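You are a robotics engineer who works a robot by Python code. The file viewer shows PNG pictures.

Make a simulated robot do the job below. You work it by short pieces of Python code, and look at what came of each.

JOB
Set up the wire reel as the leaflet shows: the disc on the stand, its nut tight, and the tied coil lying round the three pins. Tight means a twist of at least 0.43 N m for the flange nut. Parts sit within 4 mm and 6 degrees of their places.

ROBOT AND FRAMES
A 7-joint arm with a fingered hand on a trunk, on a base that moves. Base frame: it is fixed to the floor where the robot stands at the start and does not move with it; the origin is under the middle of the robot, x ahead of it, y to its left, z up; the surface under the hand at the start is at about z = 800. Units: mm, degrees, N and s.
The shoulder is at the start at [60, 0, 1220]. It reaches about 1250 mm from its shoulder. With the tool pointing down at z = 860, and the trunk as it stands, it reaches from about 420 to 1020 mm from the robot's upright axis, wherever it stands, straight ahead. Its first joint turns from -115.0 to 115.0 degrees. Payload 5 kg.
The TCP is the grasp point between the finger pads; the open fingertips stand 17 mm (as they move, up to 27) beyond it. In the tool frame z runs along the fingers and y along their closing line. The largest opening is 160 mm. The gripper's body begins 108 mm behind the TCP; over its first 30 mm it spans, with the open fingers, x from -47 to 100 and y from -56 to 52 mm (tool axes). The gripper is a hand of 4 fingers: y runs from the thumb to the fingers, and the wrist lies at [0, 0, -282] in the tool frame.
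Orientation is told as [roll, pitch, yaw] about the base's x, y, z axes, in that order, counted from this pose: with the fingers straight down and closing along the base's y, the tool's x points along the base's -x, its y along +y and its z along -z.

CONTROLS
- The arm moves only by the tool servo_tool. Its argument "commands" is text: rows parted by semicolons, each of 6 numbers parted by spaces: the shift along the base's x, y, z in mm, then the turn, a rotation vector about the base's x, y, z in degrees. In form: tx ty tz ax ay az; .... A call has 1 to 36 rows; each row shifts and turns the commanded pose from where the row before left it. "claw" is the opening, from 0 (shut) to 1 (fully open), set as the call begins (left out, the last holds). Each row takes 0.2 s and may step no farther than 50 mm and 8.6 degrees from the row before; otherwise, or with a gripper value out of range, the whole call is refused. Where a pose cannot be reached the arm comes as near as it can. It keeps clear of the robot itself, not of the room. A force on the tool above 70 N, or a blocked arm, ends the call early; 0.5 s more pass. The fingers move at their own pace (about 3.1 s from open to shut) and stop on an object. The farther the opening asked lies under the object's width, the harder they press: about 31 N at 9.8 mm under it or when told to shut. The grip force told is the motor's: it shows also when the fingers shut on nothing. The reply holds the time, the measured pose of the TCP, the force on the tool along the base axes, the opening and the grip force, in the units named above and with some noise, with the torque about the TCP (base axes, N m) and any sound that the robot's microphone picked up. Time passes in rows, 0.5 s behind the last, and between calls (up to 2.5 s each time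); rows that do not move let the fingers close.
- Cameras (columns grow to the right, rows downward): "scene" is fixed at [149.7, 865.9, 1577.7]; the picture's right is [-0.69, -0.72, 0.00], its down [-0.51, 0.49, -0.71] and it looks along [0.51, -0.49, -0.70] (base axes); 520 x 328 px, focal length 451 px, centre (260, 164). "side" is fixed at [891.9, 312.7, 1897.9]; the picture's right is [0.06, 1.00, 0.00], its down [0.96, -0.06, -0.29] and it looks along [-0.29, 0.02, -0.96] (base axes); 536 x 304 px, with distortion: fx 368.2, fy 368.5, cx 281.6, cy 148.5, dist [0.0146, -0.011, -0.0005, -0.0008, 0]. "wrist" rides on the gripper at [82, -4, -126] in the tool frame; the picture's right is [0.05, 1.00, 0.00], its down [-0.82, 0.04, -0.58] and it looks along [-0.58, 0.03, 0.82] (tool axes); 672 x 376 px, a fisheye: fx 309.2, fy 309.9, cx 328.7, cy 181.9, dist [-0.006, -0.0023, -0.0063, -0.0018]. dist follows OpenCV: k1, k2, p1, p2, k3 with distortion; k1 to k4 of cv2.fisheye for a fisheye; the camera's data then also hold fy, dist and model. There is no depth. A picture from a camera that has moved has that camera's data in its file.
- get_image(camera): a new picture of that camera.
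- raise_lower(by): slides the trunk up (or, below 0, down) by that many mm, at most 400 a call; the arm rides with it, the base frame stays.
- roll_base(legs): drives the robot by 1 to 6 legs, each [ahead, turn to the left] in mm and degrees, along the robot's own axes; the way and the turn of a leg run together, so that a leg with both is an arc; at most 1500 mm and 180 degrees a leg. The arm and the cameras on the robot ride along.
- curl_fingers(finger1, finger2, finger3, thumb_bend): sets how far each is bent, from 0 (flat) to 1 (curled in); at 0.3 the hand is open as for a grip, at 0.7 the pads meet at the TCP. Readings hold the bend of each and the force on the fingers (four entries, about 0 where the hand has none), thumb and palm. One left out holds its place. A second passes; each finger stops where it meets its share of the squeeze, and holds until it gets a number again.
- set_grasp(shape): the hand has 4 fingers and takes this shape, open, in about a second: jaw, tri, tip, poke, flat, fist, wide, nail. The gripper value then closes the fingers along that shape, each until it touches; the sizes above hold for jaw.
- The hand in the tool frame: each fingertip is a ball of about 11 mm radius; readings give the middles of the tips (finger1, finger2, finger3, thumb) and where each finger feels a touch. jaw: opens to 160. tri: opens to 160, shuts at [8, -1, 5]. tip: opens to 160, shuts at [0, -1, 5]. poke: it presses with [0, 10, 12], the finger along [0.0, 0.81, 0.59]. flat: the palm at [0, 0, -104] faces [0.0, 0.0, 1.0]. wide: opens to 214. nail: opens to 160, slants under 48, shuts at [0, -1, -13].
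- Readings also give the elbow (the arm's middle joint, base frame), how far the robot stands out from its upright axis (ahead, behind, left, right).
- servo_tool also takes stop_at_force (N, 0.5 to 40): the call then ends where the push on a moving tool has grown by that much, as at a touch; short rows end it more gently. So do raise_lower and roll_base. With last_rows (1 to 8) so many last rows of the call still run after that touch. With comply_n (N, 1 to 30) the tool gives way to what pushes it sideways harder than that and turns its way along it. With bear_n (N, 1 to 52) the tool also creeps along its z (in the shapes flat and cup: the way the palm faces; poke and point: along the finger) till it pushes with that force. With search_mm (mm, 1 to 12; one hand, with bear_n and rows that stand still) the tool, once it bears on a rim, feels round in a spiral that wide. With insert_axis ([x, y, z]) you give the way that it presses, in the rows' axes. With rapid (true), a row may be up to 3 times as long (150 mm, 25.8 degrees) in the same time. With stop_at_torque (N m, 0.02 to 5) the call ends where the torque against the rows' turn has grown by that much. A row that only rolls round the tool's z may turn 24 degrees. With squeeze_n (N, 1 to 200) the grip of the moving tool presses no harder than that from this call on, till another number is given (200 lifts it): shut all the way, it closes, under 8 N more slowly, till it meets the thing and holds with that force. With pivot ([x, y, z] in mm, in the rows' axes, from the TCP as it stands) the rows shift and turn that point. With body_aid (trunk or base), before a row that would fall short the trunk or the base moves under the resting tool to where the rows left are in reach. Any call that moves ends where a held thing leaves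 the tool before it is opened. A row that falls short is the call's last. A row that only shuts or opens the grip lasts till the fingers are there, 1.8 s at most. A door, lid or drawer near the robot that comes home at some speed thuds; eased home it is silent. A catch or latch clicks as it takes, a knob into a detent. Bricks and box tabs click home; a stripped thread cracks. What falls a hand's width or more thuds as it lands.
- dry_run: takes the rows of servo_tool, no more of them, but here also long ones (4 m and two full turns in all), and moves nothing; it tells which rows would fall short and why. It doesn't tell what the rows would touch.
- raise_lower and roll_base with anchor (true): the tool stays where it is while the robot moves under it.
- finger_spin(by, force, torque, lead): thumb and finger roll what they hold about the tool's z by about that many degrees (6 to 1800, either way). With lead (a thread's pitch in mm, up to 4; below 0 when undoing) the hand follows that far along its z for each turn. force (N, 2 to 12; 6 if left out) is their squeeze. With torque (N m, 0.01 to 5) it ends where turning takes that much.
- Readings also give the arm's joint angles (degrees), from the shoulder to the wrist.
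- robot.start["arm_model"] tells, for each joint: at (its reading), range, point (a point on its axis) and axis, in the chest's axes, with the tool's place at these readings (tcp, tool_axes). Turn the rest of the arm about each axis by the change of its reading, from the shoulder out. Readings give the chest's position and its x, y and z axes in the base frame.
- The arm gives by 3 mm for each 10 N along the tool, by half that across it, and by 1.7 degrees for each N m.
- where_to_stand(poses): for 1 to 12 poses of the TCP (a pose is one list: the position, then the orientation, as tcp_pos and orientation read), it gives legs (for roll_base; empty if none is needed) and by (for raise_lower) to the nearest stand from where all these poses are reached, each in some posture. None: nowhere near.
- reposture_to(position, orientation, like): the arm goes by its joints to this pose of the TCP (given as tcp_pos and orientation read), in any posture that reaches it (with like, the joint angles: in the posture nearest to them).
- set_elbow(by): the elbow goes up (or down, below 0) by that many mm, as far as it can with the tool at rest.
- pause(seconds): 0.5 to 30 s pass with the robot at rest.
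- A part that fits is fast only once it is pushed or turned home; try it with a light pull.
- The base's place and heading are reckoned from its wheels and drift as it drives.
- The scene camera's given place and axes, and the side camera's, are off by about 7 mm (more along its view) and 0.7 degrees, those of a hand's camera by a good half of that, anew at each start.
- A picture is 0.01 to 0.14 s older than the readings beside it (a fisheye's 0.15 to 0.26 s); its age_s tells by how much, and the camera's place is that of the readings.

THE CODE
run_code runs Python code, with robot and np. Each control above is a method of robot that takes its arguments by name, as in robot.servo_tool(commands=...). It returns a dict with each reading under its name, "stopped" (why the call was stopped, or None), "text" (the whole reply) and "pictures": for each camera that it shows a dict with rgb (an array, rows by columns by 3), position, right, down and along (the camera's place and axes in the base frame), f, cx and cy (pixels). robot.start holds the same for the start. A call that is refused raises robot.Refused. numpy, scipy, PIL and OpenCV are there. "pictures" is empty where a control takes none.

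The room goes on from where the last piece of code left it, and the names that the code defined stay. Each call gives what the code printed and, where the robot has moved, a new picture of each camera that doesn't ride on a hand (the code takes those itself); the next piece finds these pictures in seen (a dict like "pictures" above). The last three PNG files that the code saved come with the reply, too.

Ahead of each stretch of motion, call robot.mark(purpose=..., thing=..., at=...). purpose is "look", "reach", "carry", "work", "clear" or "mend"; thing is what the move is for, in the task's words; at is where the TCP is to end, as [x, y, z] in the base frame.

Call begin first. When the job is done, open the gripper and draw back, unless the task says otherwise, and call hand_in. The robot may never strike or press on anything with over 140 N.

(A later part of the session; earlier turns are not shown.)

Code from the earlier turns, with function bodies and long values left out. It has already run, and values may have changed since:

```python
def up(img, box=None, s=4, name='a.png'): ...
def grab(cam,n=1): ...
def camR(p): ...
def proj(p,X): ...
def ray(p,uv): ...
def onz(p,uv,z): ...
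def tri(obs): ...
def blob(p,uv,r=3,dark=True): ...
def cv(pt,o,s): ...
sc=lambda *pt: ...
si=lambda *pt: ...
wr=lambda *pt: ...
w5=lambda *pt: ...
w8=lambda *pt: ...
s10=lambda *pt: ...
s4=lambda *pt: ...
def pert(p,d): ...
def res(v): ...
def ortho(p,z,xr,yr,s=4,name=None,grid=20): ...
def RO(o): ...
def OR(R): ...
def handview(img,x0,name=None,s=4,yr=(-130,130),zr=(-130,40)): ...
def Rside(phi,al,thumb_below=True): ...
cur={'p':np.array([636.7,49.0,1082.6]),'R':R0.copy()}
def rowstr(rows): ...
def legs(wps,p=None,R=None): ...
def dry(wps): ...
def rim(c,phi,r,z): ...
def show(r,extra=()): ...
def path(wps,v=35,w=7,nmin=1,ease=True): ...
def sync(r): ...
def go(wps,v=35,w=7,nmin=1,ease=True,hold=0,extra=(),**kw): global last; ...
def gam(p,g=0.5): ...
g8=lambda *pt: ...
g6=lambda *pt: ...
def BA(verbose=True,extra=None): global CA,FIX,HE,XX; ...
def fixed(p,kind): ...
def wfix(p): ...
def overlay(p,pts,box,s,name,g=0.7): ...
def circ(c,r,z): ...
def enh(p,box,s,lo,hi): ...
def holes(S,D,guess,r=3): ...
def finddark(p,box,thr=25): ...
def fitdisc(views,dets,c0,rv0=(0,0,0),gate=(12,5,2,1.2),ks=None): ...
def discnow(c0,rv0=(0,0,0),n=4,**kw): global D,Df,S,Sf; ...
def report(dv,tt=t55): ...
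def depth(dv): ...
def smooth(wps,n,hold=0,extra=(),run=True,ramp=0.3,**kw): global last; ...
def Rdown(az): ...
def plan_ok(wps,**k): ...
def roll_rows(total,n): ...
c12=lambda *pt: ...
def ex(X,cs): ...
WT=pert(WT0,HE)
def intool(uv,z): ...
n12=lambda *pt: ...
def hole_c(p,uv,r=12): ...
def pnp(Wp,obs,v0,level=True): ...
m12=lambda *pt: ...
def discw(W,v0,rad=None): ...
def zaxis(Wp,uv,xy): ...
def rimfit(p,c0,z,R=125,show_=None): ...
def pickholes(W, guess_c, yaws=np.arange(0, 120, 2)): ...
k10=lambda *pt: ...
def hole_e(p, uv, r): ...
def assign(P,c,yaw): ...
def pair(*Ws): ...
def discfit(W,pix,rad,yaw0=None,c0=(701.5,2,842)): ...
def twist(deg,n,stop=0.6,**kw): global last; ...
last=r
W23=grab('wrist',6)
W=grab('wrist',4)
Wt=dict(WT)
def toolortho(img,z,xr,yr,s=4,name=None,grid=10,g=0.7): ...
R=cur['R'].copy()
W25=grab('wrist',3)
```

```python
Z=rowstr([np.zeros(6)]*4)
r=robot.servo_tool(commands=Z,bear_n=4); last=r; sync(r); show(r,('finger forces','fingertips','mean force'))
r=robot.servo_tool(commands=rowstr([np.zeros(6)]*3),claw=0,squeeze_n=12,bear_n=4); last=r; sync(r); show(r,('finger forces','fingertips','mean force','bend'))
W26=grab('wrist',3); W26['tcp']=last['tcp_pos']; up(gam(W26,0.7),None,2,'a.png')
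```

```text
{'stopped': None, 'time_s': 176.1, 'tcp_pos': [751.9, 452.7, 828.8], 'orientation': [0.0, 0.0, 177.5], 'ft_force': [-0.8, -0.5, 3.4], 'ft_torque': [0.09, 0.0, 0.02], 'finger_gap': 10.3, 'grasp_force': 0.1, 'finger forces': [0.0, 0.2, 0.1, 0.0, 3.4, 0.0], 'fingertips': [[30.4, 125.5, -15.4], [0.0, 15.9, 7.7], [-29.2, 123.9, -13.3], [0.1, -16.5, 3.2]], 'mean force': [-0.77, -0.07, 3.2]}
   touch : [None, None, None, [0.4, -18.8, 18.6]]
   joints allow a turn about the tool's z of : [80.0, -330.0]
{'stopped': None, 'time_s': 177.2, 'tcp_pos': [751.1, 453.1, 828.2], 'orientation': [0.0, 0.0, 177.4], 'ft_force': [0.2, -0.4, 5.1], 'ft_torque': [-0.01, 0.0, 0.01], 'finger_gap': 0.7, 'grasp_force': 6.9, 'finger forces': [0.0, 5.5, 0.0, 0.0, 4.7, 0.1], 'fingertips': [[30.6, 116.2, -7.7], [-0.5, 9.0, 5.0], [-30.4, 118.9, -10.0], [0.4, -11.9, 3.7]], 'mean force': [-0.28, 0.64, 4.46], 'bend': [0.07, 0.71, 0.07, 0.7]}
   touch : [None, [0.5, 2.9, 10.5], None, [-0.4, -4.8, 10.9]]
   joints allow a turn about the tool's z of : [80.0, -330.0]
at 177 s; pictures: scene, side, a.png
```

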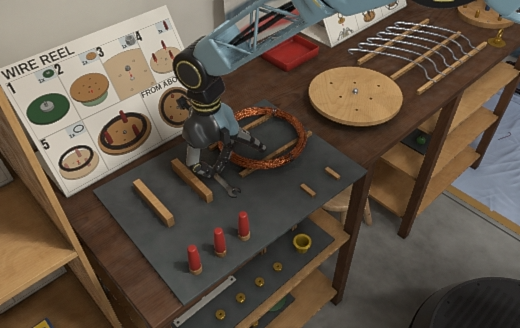

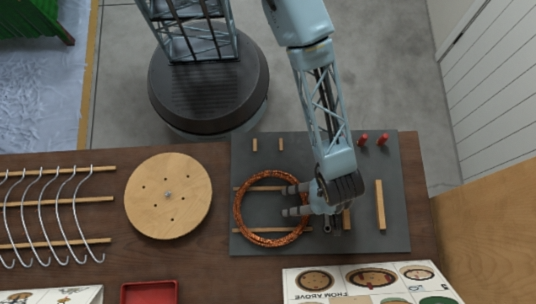

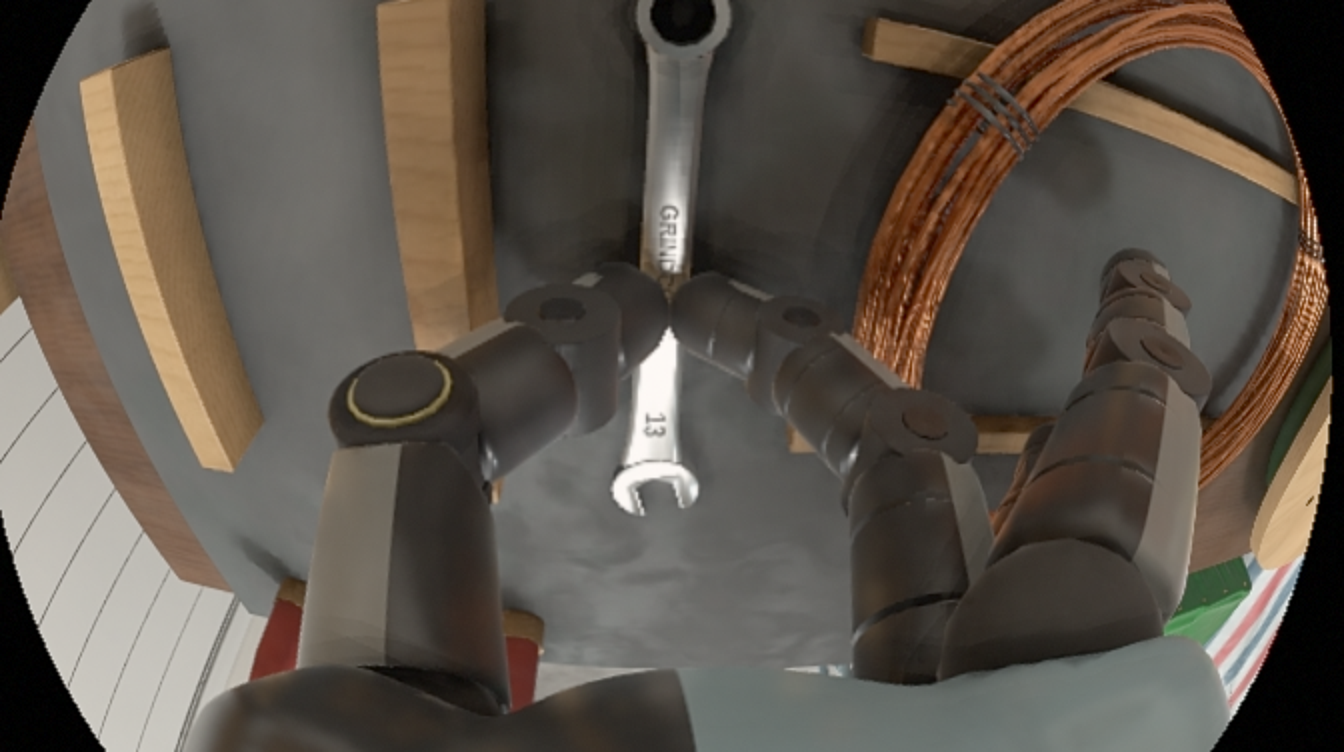

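```python
robot.mark(purpose="work",thing="spanner (slide it out from between coil and batten)",at=[706,457,828])
r=robot.curl_fingers(finger1=0,finger3=0); last=r; sync(r); show(r,('finger forces','fingertips','bend'))
p0=cur['p'].copy()
r=go([((p0[0]-45,p0[1]+4.0,p0[2]),Rdown(-82.6))],v=8,w=3,bear_n=4,hold=1,extra=('finger forces','fingertips','mean force'))
W27=grab('wrist',3); W27['tcp']=last['tcp_pos']; up(gam(W27,0.7),None,2,'a.png')
```

```text
{'stopped': None, 'time_s': 178.2, 'tcp_pos': [751.1, 452.8, 828.4], 'orientation': [0.1, 0.0, 177.4], 'ft_force': [-0.5, -1.2, 4.7], 'ft_torque': [-0.02, -0.03, -0.03], 'finger_gap': 118.4, 'grasp_force': 6.5, 'finger forces': [0.0, 7.1, 0.1, 0.0, 5.7, 0.1], 'fingertips': [[30.0, 117.5, -8.6], [-0.2, 7.5, 5.6], [-30.1, 126.8, -17.3], [-0.8, -12.0, 3.4]], 'bend': [0.07, 0.71, 0.0, 0.7]}
   mean force : [-0.34, -1.07, 5.29]
   touch : [None, [-0.1, 1.9, 9.8], None, [-1.3, -4.5, 8.9]]
{'stopped': 'stopped in row 3: the held thing left the tool; the commanded pose is now the measured one', 'time_s': 179.2, 'tcp_pos': [749.5, 452.1, 828.6], 'orientation': [0.1, 0.3, 177.6], 'ft_force': [1.1, 0.3, 1.9], 'ft_torque': [0.02, 0.0, -0.02], 'finger_gap': 121.6, 'grasp_force': 0.0, 'finger forces': [0.0, 0.0, 0.1, 0.0, 0.1, 0.0], 'fingertips': [[29.9, 121.4, -12.1], [-0.2, 7.5, 5.6], [-30.0, 128.7, -18.2], [0.2, -11.9, 2.9]], 'mean force': None}
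   joints allow a turn about the tool's z of : [80.0, -330.0]
   stopped in row 3 : the held thing left the tool; the commanded pose is now the measured one
  cmd [749.5 452.1 828.6] [  0.1   0.3 177.6]
at 179 s; pictures: scene, side, a.png
```

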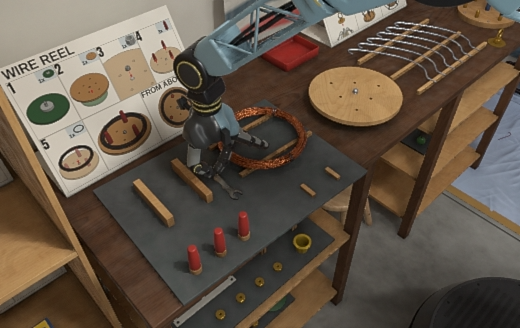

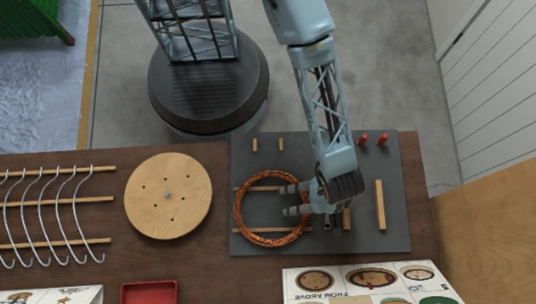

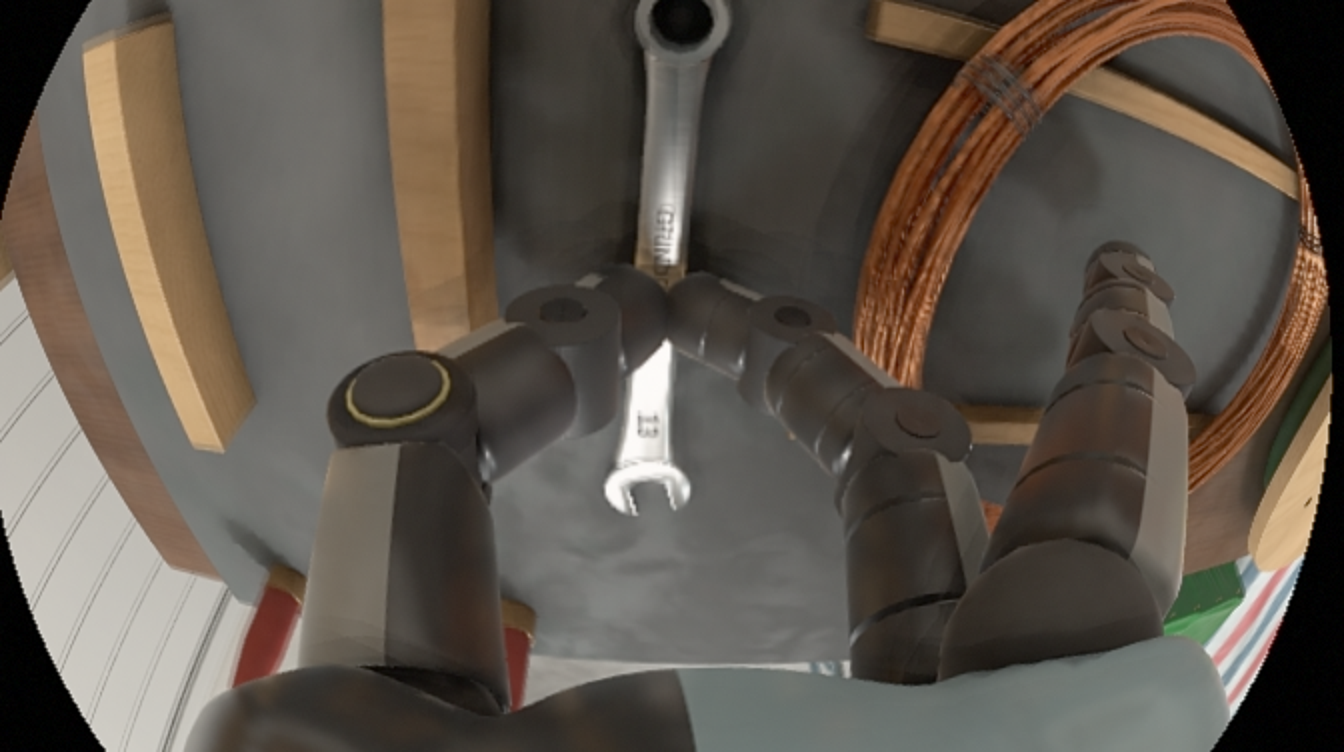

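```python
print(last['text'])
W27=grab('wrist',3); up(gam(W27,0.7),None,2,'a.png'); print(W27['position'],W27['age_s'],W26['position'])
```

```text
time_s: 179.2
tcp_pos: [749.5, 452.1, 828.6]
orientation: [0.1, 0.3, 177.6]
ft_force: [1.1, 0.3, 1.9]
ft_torque: [0.02, 0.0, -0.02]
finger_gap: 121.6
grasp_force: 0.0
shape: fingers
bend: [0.05, 0.71, 0.0, 0.7]
finger forces: [0.0, 0.0, 0.1, 0.0, 0.1, 0.0]
fingertips: [[29.9, 121.4, -12.1], [-0.2, 7.5, 5.6], [-30.0, 128.7, -18.2], [0.2, -11.9, 2.9]]
joint angles: [-46.5, 65.8, -23.7, 71.3, 29.0, 48.5, 108.6]
elbow: [398.9, 329.1, 1386.5]
joints allow a turn about the tool's z of: [80.0, -330.0]
trunk travel left (down, up): [-574.0, 416.0]
robot x, y, heading: [2.4, 2.1, -0.1]
stands out: [856.0, 310.0, 524.0, 350.0]
chest position: [-0.7, 0.5, 1219.1]
chest axes: [[1.0, 0.0001, 0.0], [-0.0001, 1.0, -0.0003], [0.0, 0.0003, 1.0]]
stopped in row 3: the held thing left the tool; the commanded pose is now the measured one
[831.8 453.4 954.5] 0.248 [835.  452.8 952.9]
at 179 s; pictures: a.png
```

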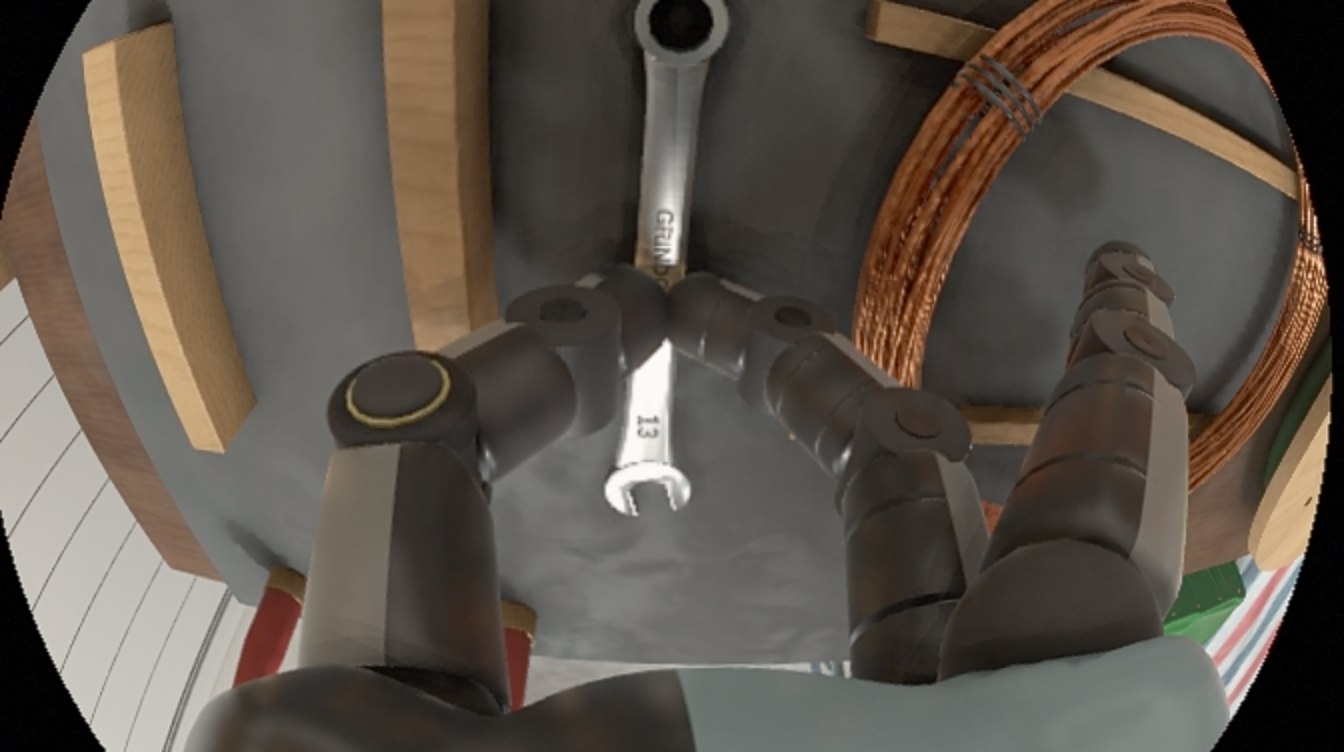

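```python
r=robot.servo_tool(commands=rowstr([np.zeros(6)]*2),bear_n=6); last=r; sync(r); show(r,('finger forces','fingertips','mean force'))
W28=grab('wrist',2); up(gam(W28,0.7),None,2,'a.png')
```

```text
{'stopped': None, 'time_s': 180.2, 'tcp_pos': [749.6, 452.2, 828.1], 'orientation': [0.1, 0.4, 177.6], 'ft_force': [-1.0, -0.3, 5.9], 'ft_torque': [-0.02, -0.02, 0.02], 'finger_gap': 127.4, 'grasp_force': 0.1, 'finger forces': [0.0, 0.1, 0.0, 0.1, 0.0, 0.0], 'fingertips': [[28.7, 126.3, -16.8], [-0.2, 7.5, 5.6], [-30.0, 128.7, -18.2], [0.2, -11.9, 2.9]], 'mean force': [-0.43, -0.21, 4.13]}
   joints allow a turn about the tool's z of : [80.0, -330.0]
at 180 s; pictures: scene, side, a.png
```

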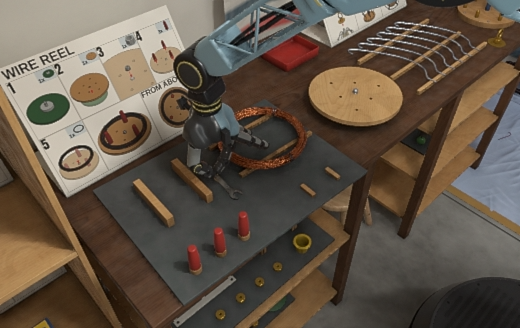

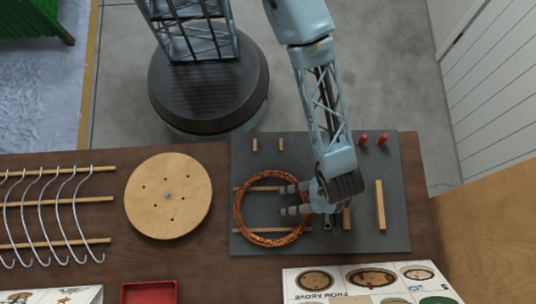

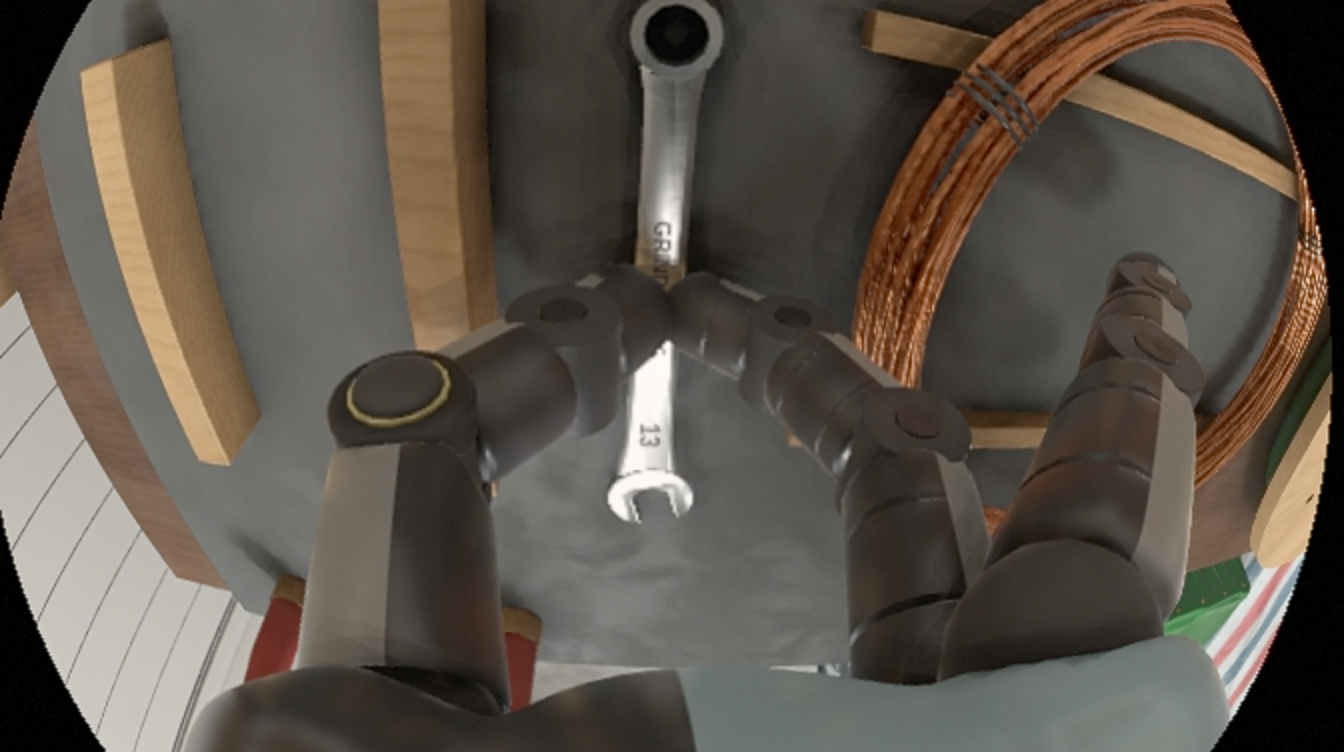

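```python
p0=cur['p'].copy()
r=go([((p0[0]-38,p0[1]+3.5,p0[2]),Rdown(-83.5))],v=6,w=3,bear_n=6,hold=2,extra=('finger forces','fingertips','mean force'))
W29=grab('wrist',3); W29['tcp']=last['tcp_pos']; up(gam(W29,0.7),None,2,'a.png')
```

```text
{'stopped': None, 'time_s': 182.6, 'tcp_pos': [713.3, 457.1, 827.9], 'orientation': [0.0, 0.0, -173.6], 'ft_force': [1.7, -0.4, 5.7], 'ft_torque': [-0.01, -0.03, -0.01], 'finger_gap': 129.9, 'grasp_force': 0.1, 'finger forces': [0.0, 0.0, 0.0, 0.1, 0.0, 0.1], 'fingertips': [[30.1, 128.5, -17.7], [-0.2, 7.5, 5.6], [-30.0, 128.7, -18.2], [0.2, -11.9, 2.9]], 'mean force': [1.2, -0.16, 5.61]}
   joints allow a turn about the tool's z of : [90.0, -330.0]
  cmd [713.3 457.1 827.9] [   0.     0.  -173.6]
at 183 s; pictures: scene, side, a.png
```

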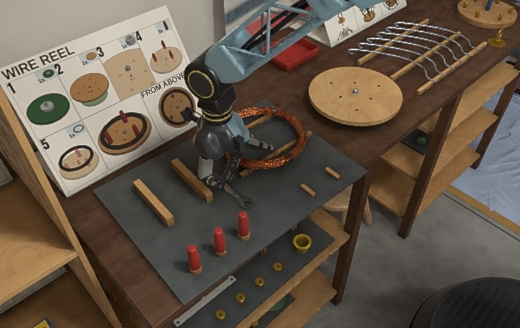

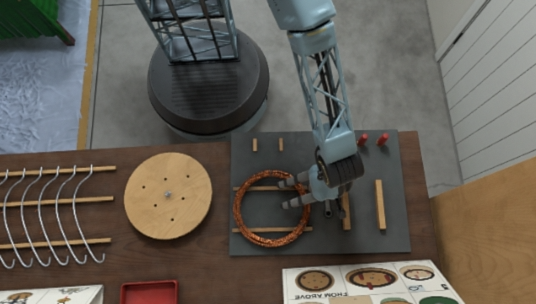

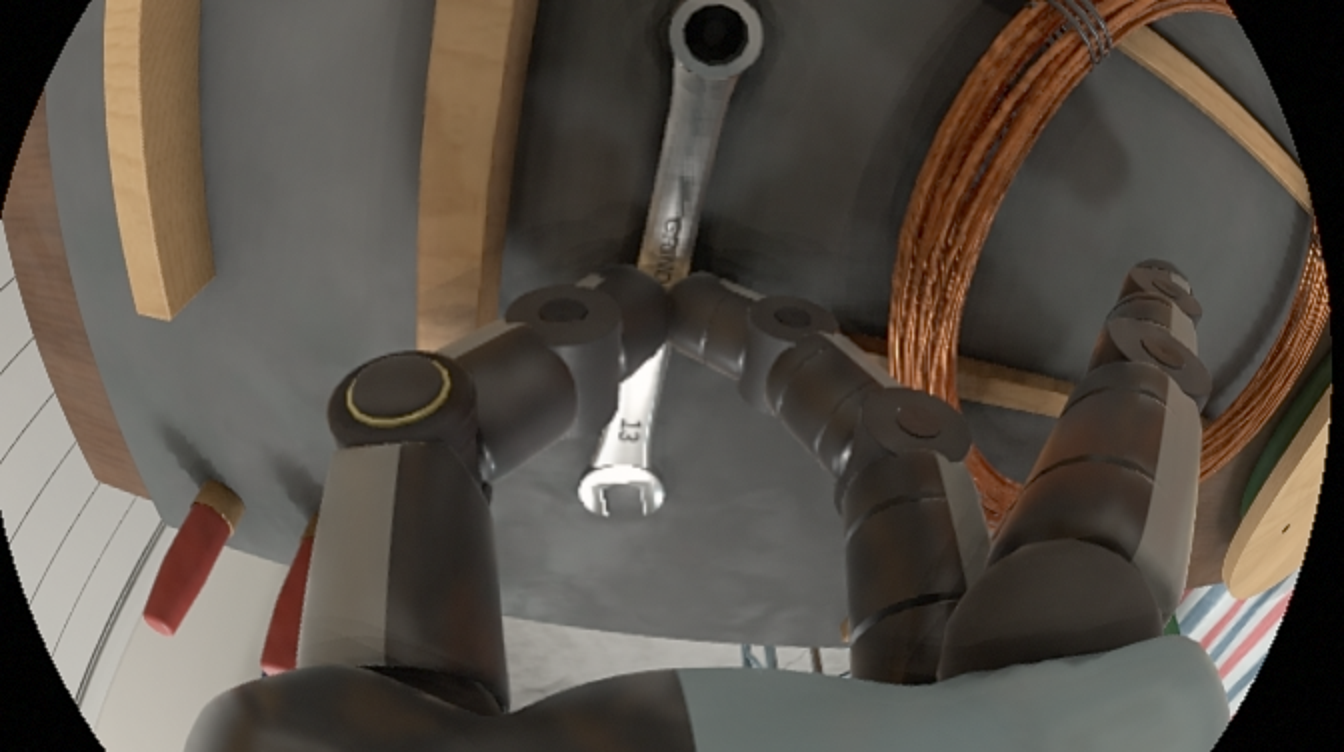

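```python
def wcam(W,tcp=None,ori=None):
    tcp=np.array(last['tcp_pos'] if tcp is None else tcp,float); Rm=RO(last['orientation'] if ori is None else ori)
    p=dict(WT); p['rgb']=W['rgb']; p['position']=tcp+Rm@np.array(WT['position'])
    for k in ('right','down','along'): p[k]=Rm@np.array(WT[k])
    return p
C29=wcam(W29); C29g=dict(C29); C29g['rgb']=gam(W29,0.8)
ortho(C29g,815,(580,820),(370,560),4,'a.png',10)
handview(W23['rgb'],0,'b.png',4,(-90,140),(-110,20))
S=grab('scene',4); D=grab('side',4)
Df=fixed(D,'side'); Df['rgb']=gam(D,0.8); Sf=fixed(S,'scene'); Sf['rgb']=gam(S,0.7)
ortho(Sf,815,(580,820),(370,560),4,'c.png',10)
```

```text
at 183 s; pictures: a.png, b.png, c.png
```

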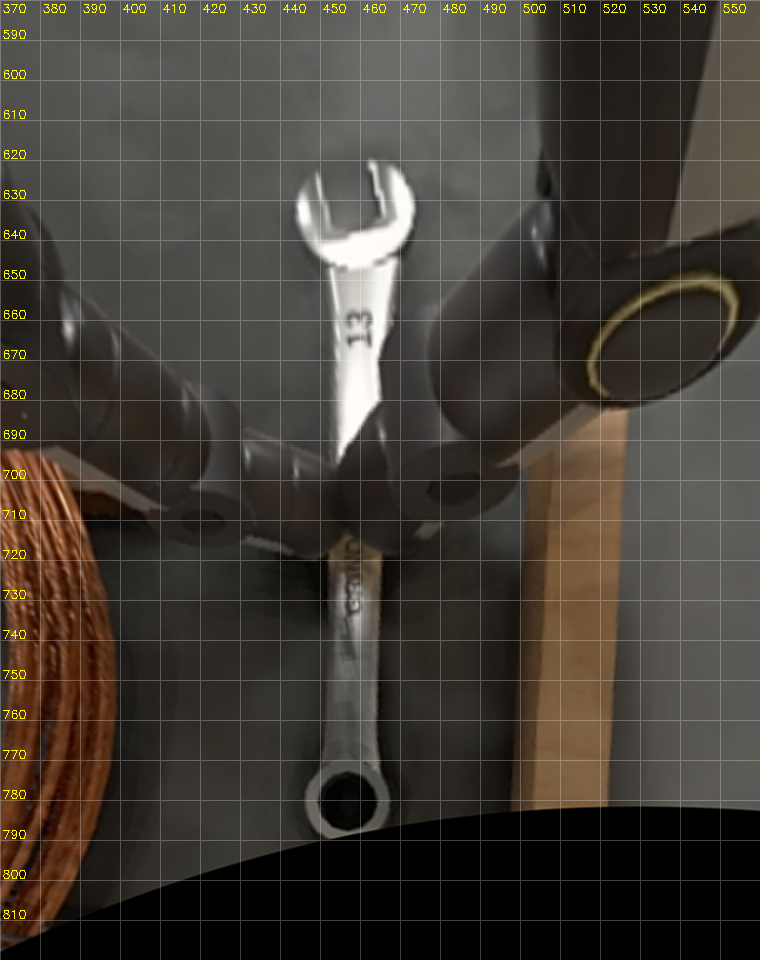

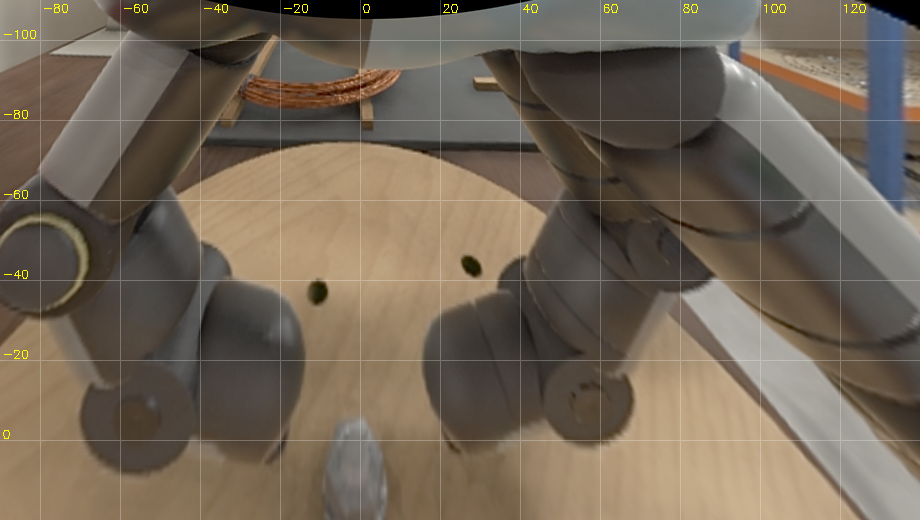

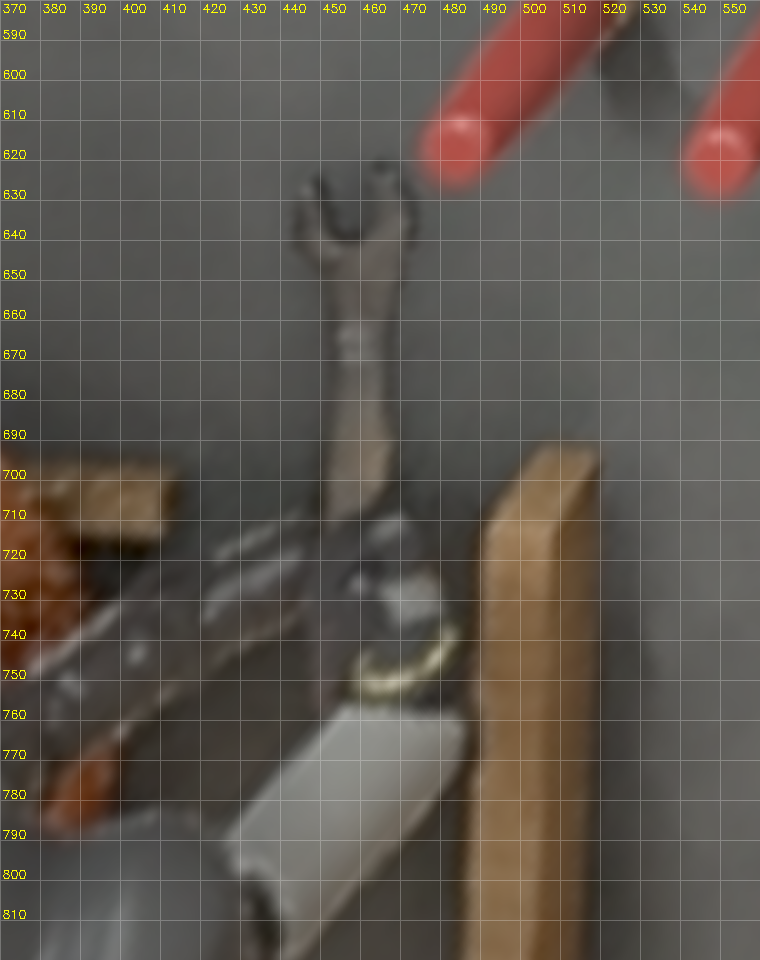

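```python
robot.mark(purpose="reach",thing="spanner",at=[678,461.5,808])
p0=cur['p'].copy()
wp=[((p0[0]-1,p0[1],858),Rdown(-81)),((700,459,900),Rdown(-35))]
smooth(wp,10,run=False)
r=smooth(wp,10,squeeze_n=200)
r=robot.set_grasp(shape='nail'); last=r; show(r)
wp=[((684,461,893),Rdown(30)),((678,461.5,872),Rdown(80)),((678,461.5,850),Rdown(88.7))]
smooth(wp,24,run=False,hold=2)
```

```text
max step (np.float64(20.742372758639004), np.float64(6.615626165448251)) every row is in reach
{'stopped': None, 'time_s': 184.9, 'tcp_pos': [697.3, 456.0, 898.0], 'orientation': [0.2, -0.3, -124.8], 'ft_force': [0.7, 0.3, -0.3], 'ft_torque': [0.04, 0.02, -0.02], 'finger_gap': 127.9, 'grasp_force': 0.0}
   joints allow a turn about the tool's z of : [140.0, -280.0]
  cmd [700. 459. 900.] [   0.    0. -125.]
{'stopped': None, 'time_s': 185.8, 'tcp_pos': [697.3, 456.1, 897.9], 'orientation': [0.2, -0.3, -124.9], 'ft_force': [-0.3, 0.2, 0.6], 'ft_torque': [-0.01, -0.04, 0.03], 'finger_gap': 159.4, 'grasp_force': 0.0}
max step (np.float64(9.458832100357995), np.float64(6.58508917925914)) every row is in reach
at 186 s; pictures: scene, side
```

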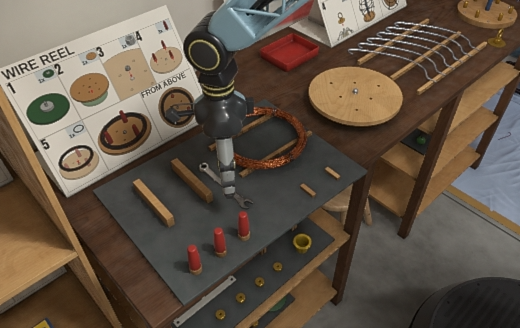

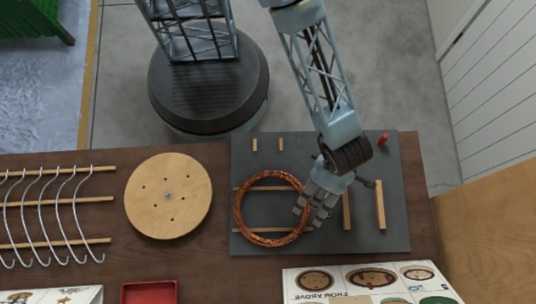

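```python
r=smooth(wp,21,hold=2,ramp=0.22,claw=23/160,extra=('fingertips','joint angles'))
W30=grab('wrist',3); W30['tcp']=last['tcp_pos']; W30['ori']=last['orientation']; up(gam(W30,0.7),None,2,'a.png')
toolortho(W30['rgb'],last['tcp_pos'][2]-814.5,(-120,80),(-90,140),4,'b.png',10,0.8)
```

```text
{'stopped': None, 'time_s': 190.6, 'tcp_pos': [674.7, 461.3, 846.9], 'orientation': [-0.2, -0.3, -1.1], 'ft_force': [-0.1, -0.8, 0.1], 'ft_torque': [0.01, 0.01, 0.02], 'finger_gap': 22.0, 'grasp_force': 0.0, 'fingertips': [[30.4, 124.9, -14.4], [0.5, 22.1, -12.2], [-30.5, 124.9, -15.6], [1.0, -24.8, -14.0]], 'joint angles': [-26.6, 58.0, 16.2, 83.6, -21.5, 41.3, -37.1]}
   mean force : [-0.26, 0.27, -0.27]
   joints allow a turn about the tool's z of : [260.0, -160.0]
  cmd [678.  461.5 850. ] [ 0.   0.  -1.3]
at 191 s; pictures: scene, side, a.png, b.png
```

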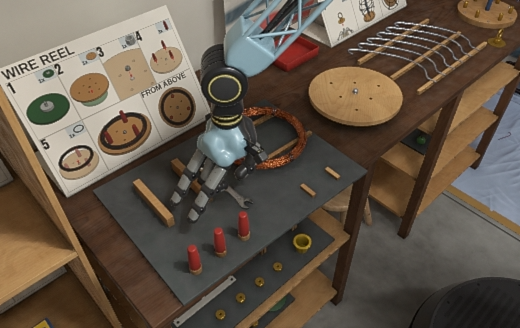

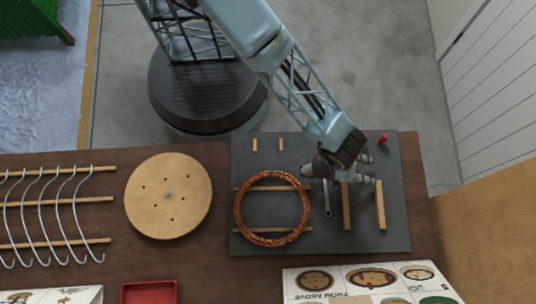

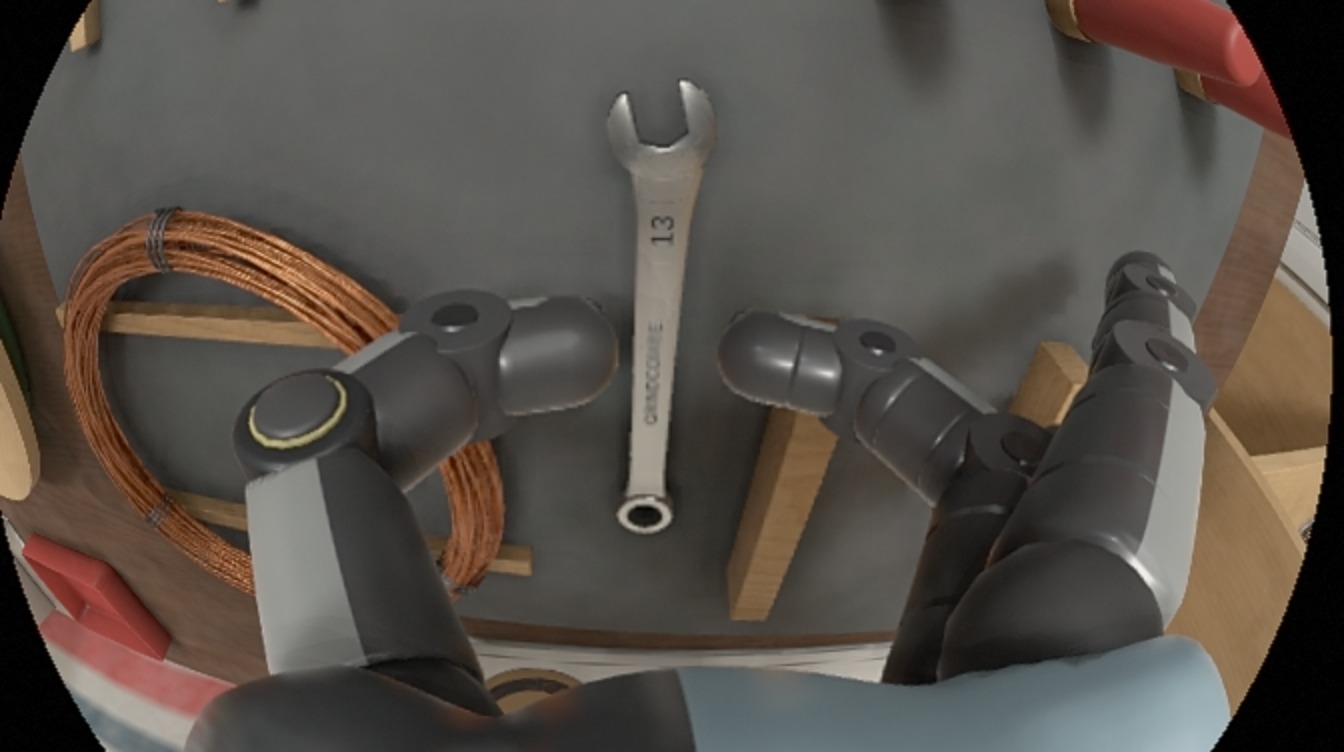

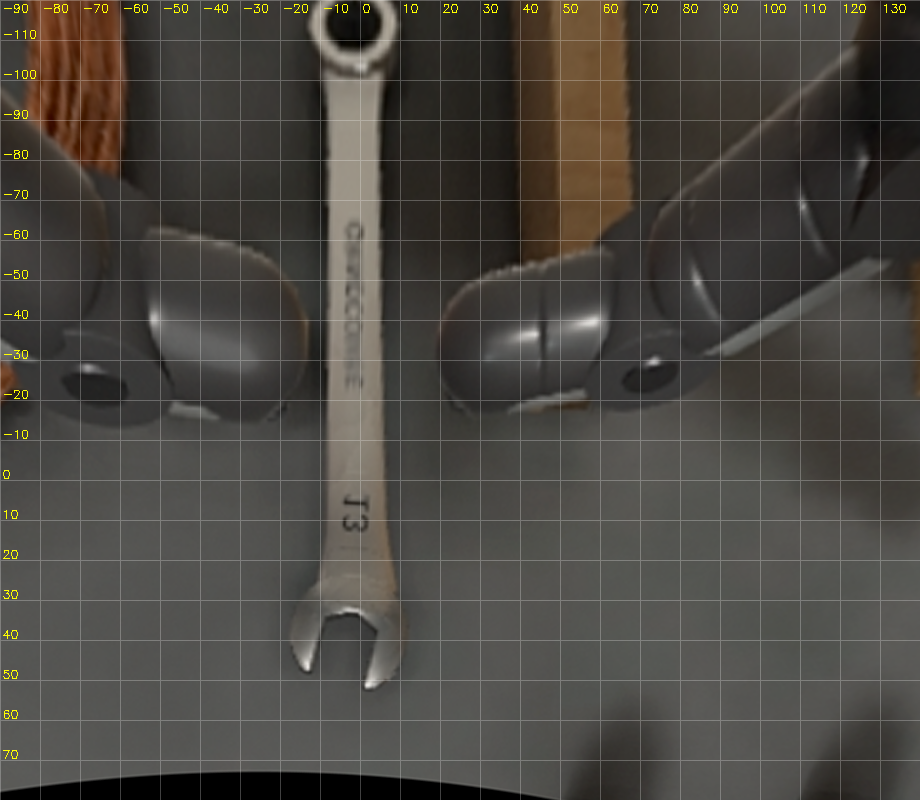

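```python
R=cur['R'].copy()
r=go([((678,461.6,806.0),R)],v=6,ease=True,hold=2,stop_at_force=2.5,extra=('finger forces','fingertips','mean force'))
W31=grab('wrist',3); W31['tcp']=last['tcp_pos']; up(gam(W31,0.7),None,2,'a.png')
```

```text
{'stopped': "stopped in row 11: the force on the tool changed by as much as was asked; the commanded pose now lies on the row's line, as far along as the tool got", 'time_s': 193.4, 'tcp_pos': [676.0, 459.6, 807.4], 'orientation': [-0.2, -0.3, -1.1], 'ft_force': [0.1, -1.1, 2.7], 'ft_torque': [0.02, 0.0, -0.01], 'finger_gap': 22.5, 'grasp_force': 0.1, 'finger forces': [0.1, 1.6, 0.0, 0.0, 0.6, 0.0], 'fingertips': [[30.4, 124.9, -14.4], [0.5, 22.1, -12.2], [-30.5, 124.9, -15.6], [0.0, -23.3, -14.2]], 'mean force': None}
   touch : [None, [1.7, 18.5, -2.8], None, [0.1, -24.1, -1.7]]
   joints allow a turn about the tool's z of : [260.0, -160.0]
   stopped in row 11 : the force on the tool changed by as much as was asked; the commanded pose now lies on the row's line, as far along as the tool got
  cmd [676.  459.6 807.4] [-0.2 -0.3 -1.1]
at 193 s; pictures: scene, side, a.png
```

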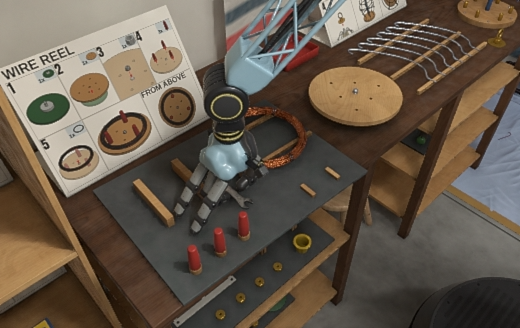

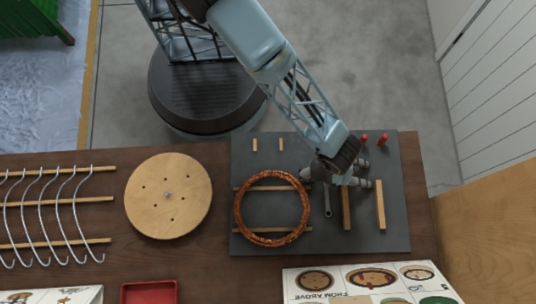

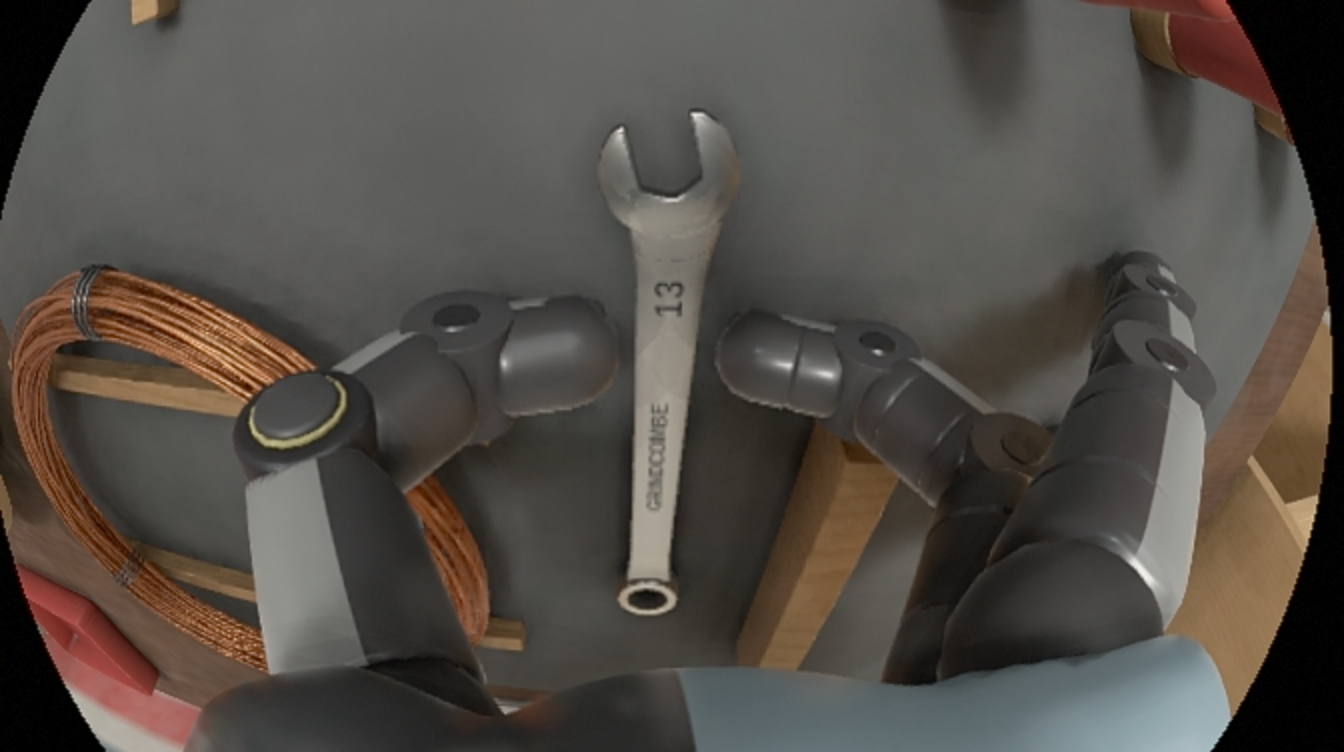

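```python
r=robot.servo_tool(commands=rowstr([np.zeros(6)]*5),claw=0,squeeze_n=15,bear_n=3); last=r; sync(r); show(r,('finger forces','fingertips','mean force','bend'))
W32=grab('wrist',3); W32['tcp']=last['tcp_pos']; up(gam(W32,0.7),None,2,'a.png')
```

```text
{'stopped': None, 'time_s': 195.4, 'tcp_pos': [676.5, 460.6, 808.2], 'orientation': [0.4, -0.4, -1.1], 'ft_force': [-0.5, 1.1, 4.0], 'ft_torque': [0.34, -0.01, 0.01], 'finger_gap': 6.6, 'grasp_force': 5.4, 'finger forces': [1.6, 4.6, 1.5, 0.0, 4.9, 0.0], 'fingertips': [[29.5, 118.2, -9.2], [0.2, 11.4, -12.6], [-30.6, 117.4, -8.8], [-0.3, -17.2, -13.4]], 'mean force': [-0.07, 0.9, 3.82], 'bend': [0.08, 0.74, 0.08, 0.58]}
   touch : [[30.0, 117.8, 0.1], [1.9, 4.5, -4.1], [-30.3, 117.3, 0.8], [1.8, -9.1, -3.9]]
   joints allow a turn about the tool's z of : [260.0, -160.0]
at 195 s; pictures: scene, side, a.png
```

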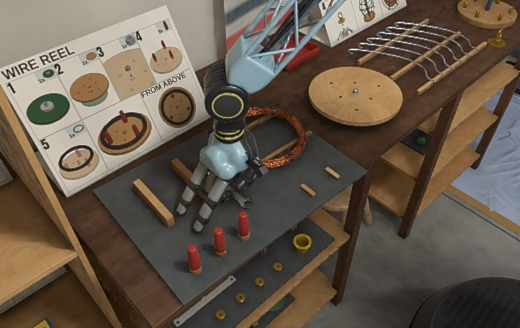

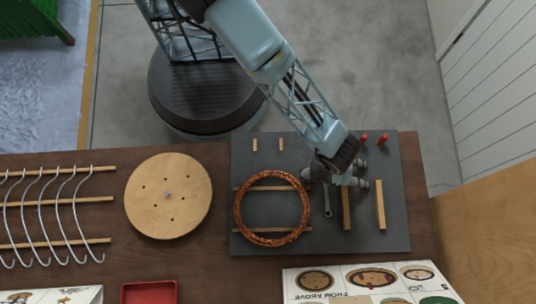

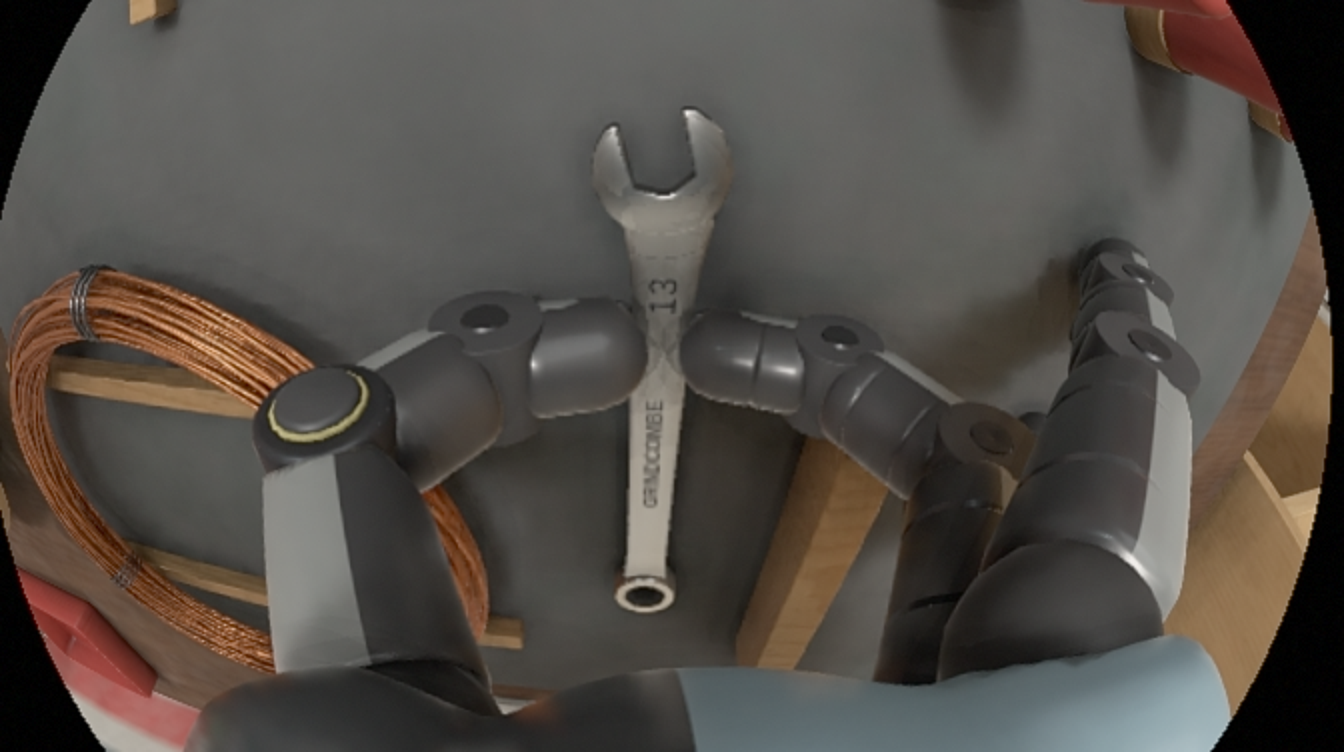

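```python
robot.mark(purpose="carry",thing="spanner",at=[745,2,850])
rows=[np.zeros(6)]*3+[np.array([0,0,dz,0,0,0.]) for dz in (2,4,6,8,8,6)]+[np.zeros(6)]*2
r=robot.servo_tool(commands=rowstr(rows),squeeze_n=25); last=r
cur['p']=cur['p']+np.array([0,0,34.]); show(r,('finger forces','fingertips','mean force','bend'))
if r['stopped']: sync(r)
W33=grab('wrist',3); W33['tcp']=last['tcp_pos']; up(gam(W33,0.7),None,2,'a.png')
```

```text
{'stopped': None, 'time_s': 197.7, 'tcp_pos': [674.5, 461.3, 841.1], 'orientation': [-0.2, -0.3, -1.2], 'ft_force': [0.1, -0.2, -1.2], 'ft_torque': [-0.02, 0.04, 0.0], 'finger_gap': 5.6, 'grasp_force': 4.9, 'finger forces': [0.0, 4.9, 0.0, 0.0, 5.7, 0.0], 'fingertips': [[29.8, 117.0, -8.0], [0.2, 11.4, -12.6], [-30.3, 115.8, -7.9], [0.4, -17.8, -14.0]], 'mean force': [-0.08, -0.02, -0.9], 'bend': [0.09, 0.74, 0.09, 0.59]}
   touch : [None, [-1.6, 4.8, -3.8], None, [-0.8, -8.0, -3.1]]
   joints allow a turn about the tool's z of : [260.0, -160.0]
at 198 s; pictures: scene, side, a.png
```

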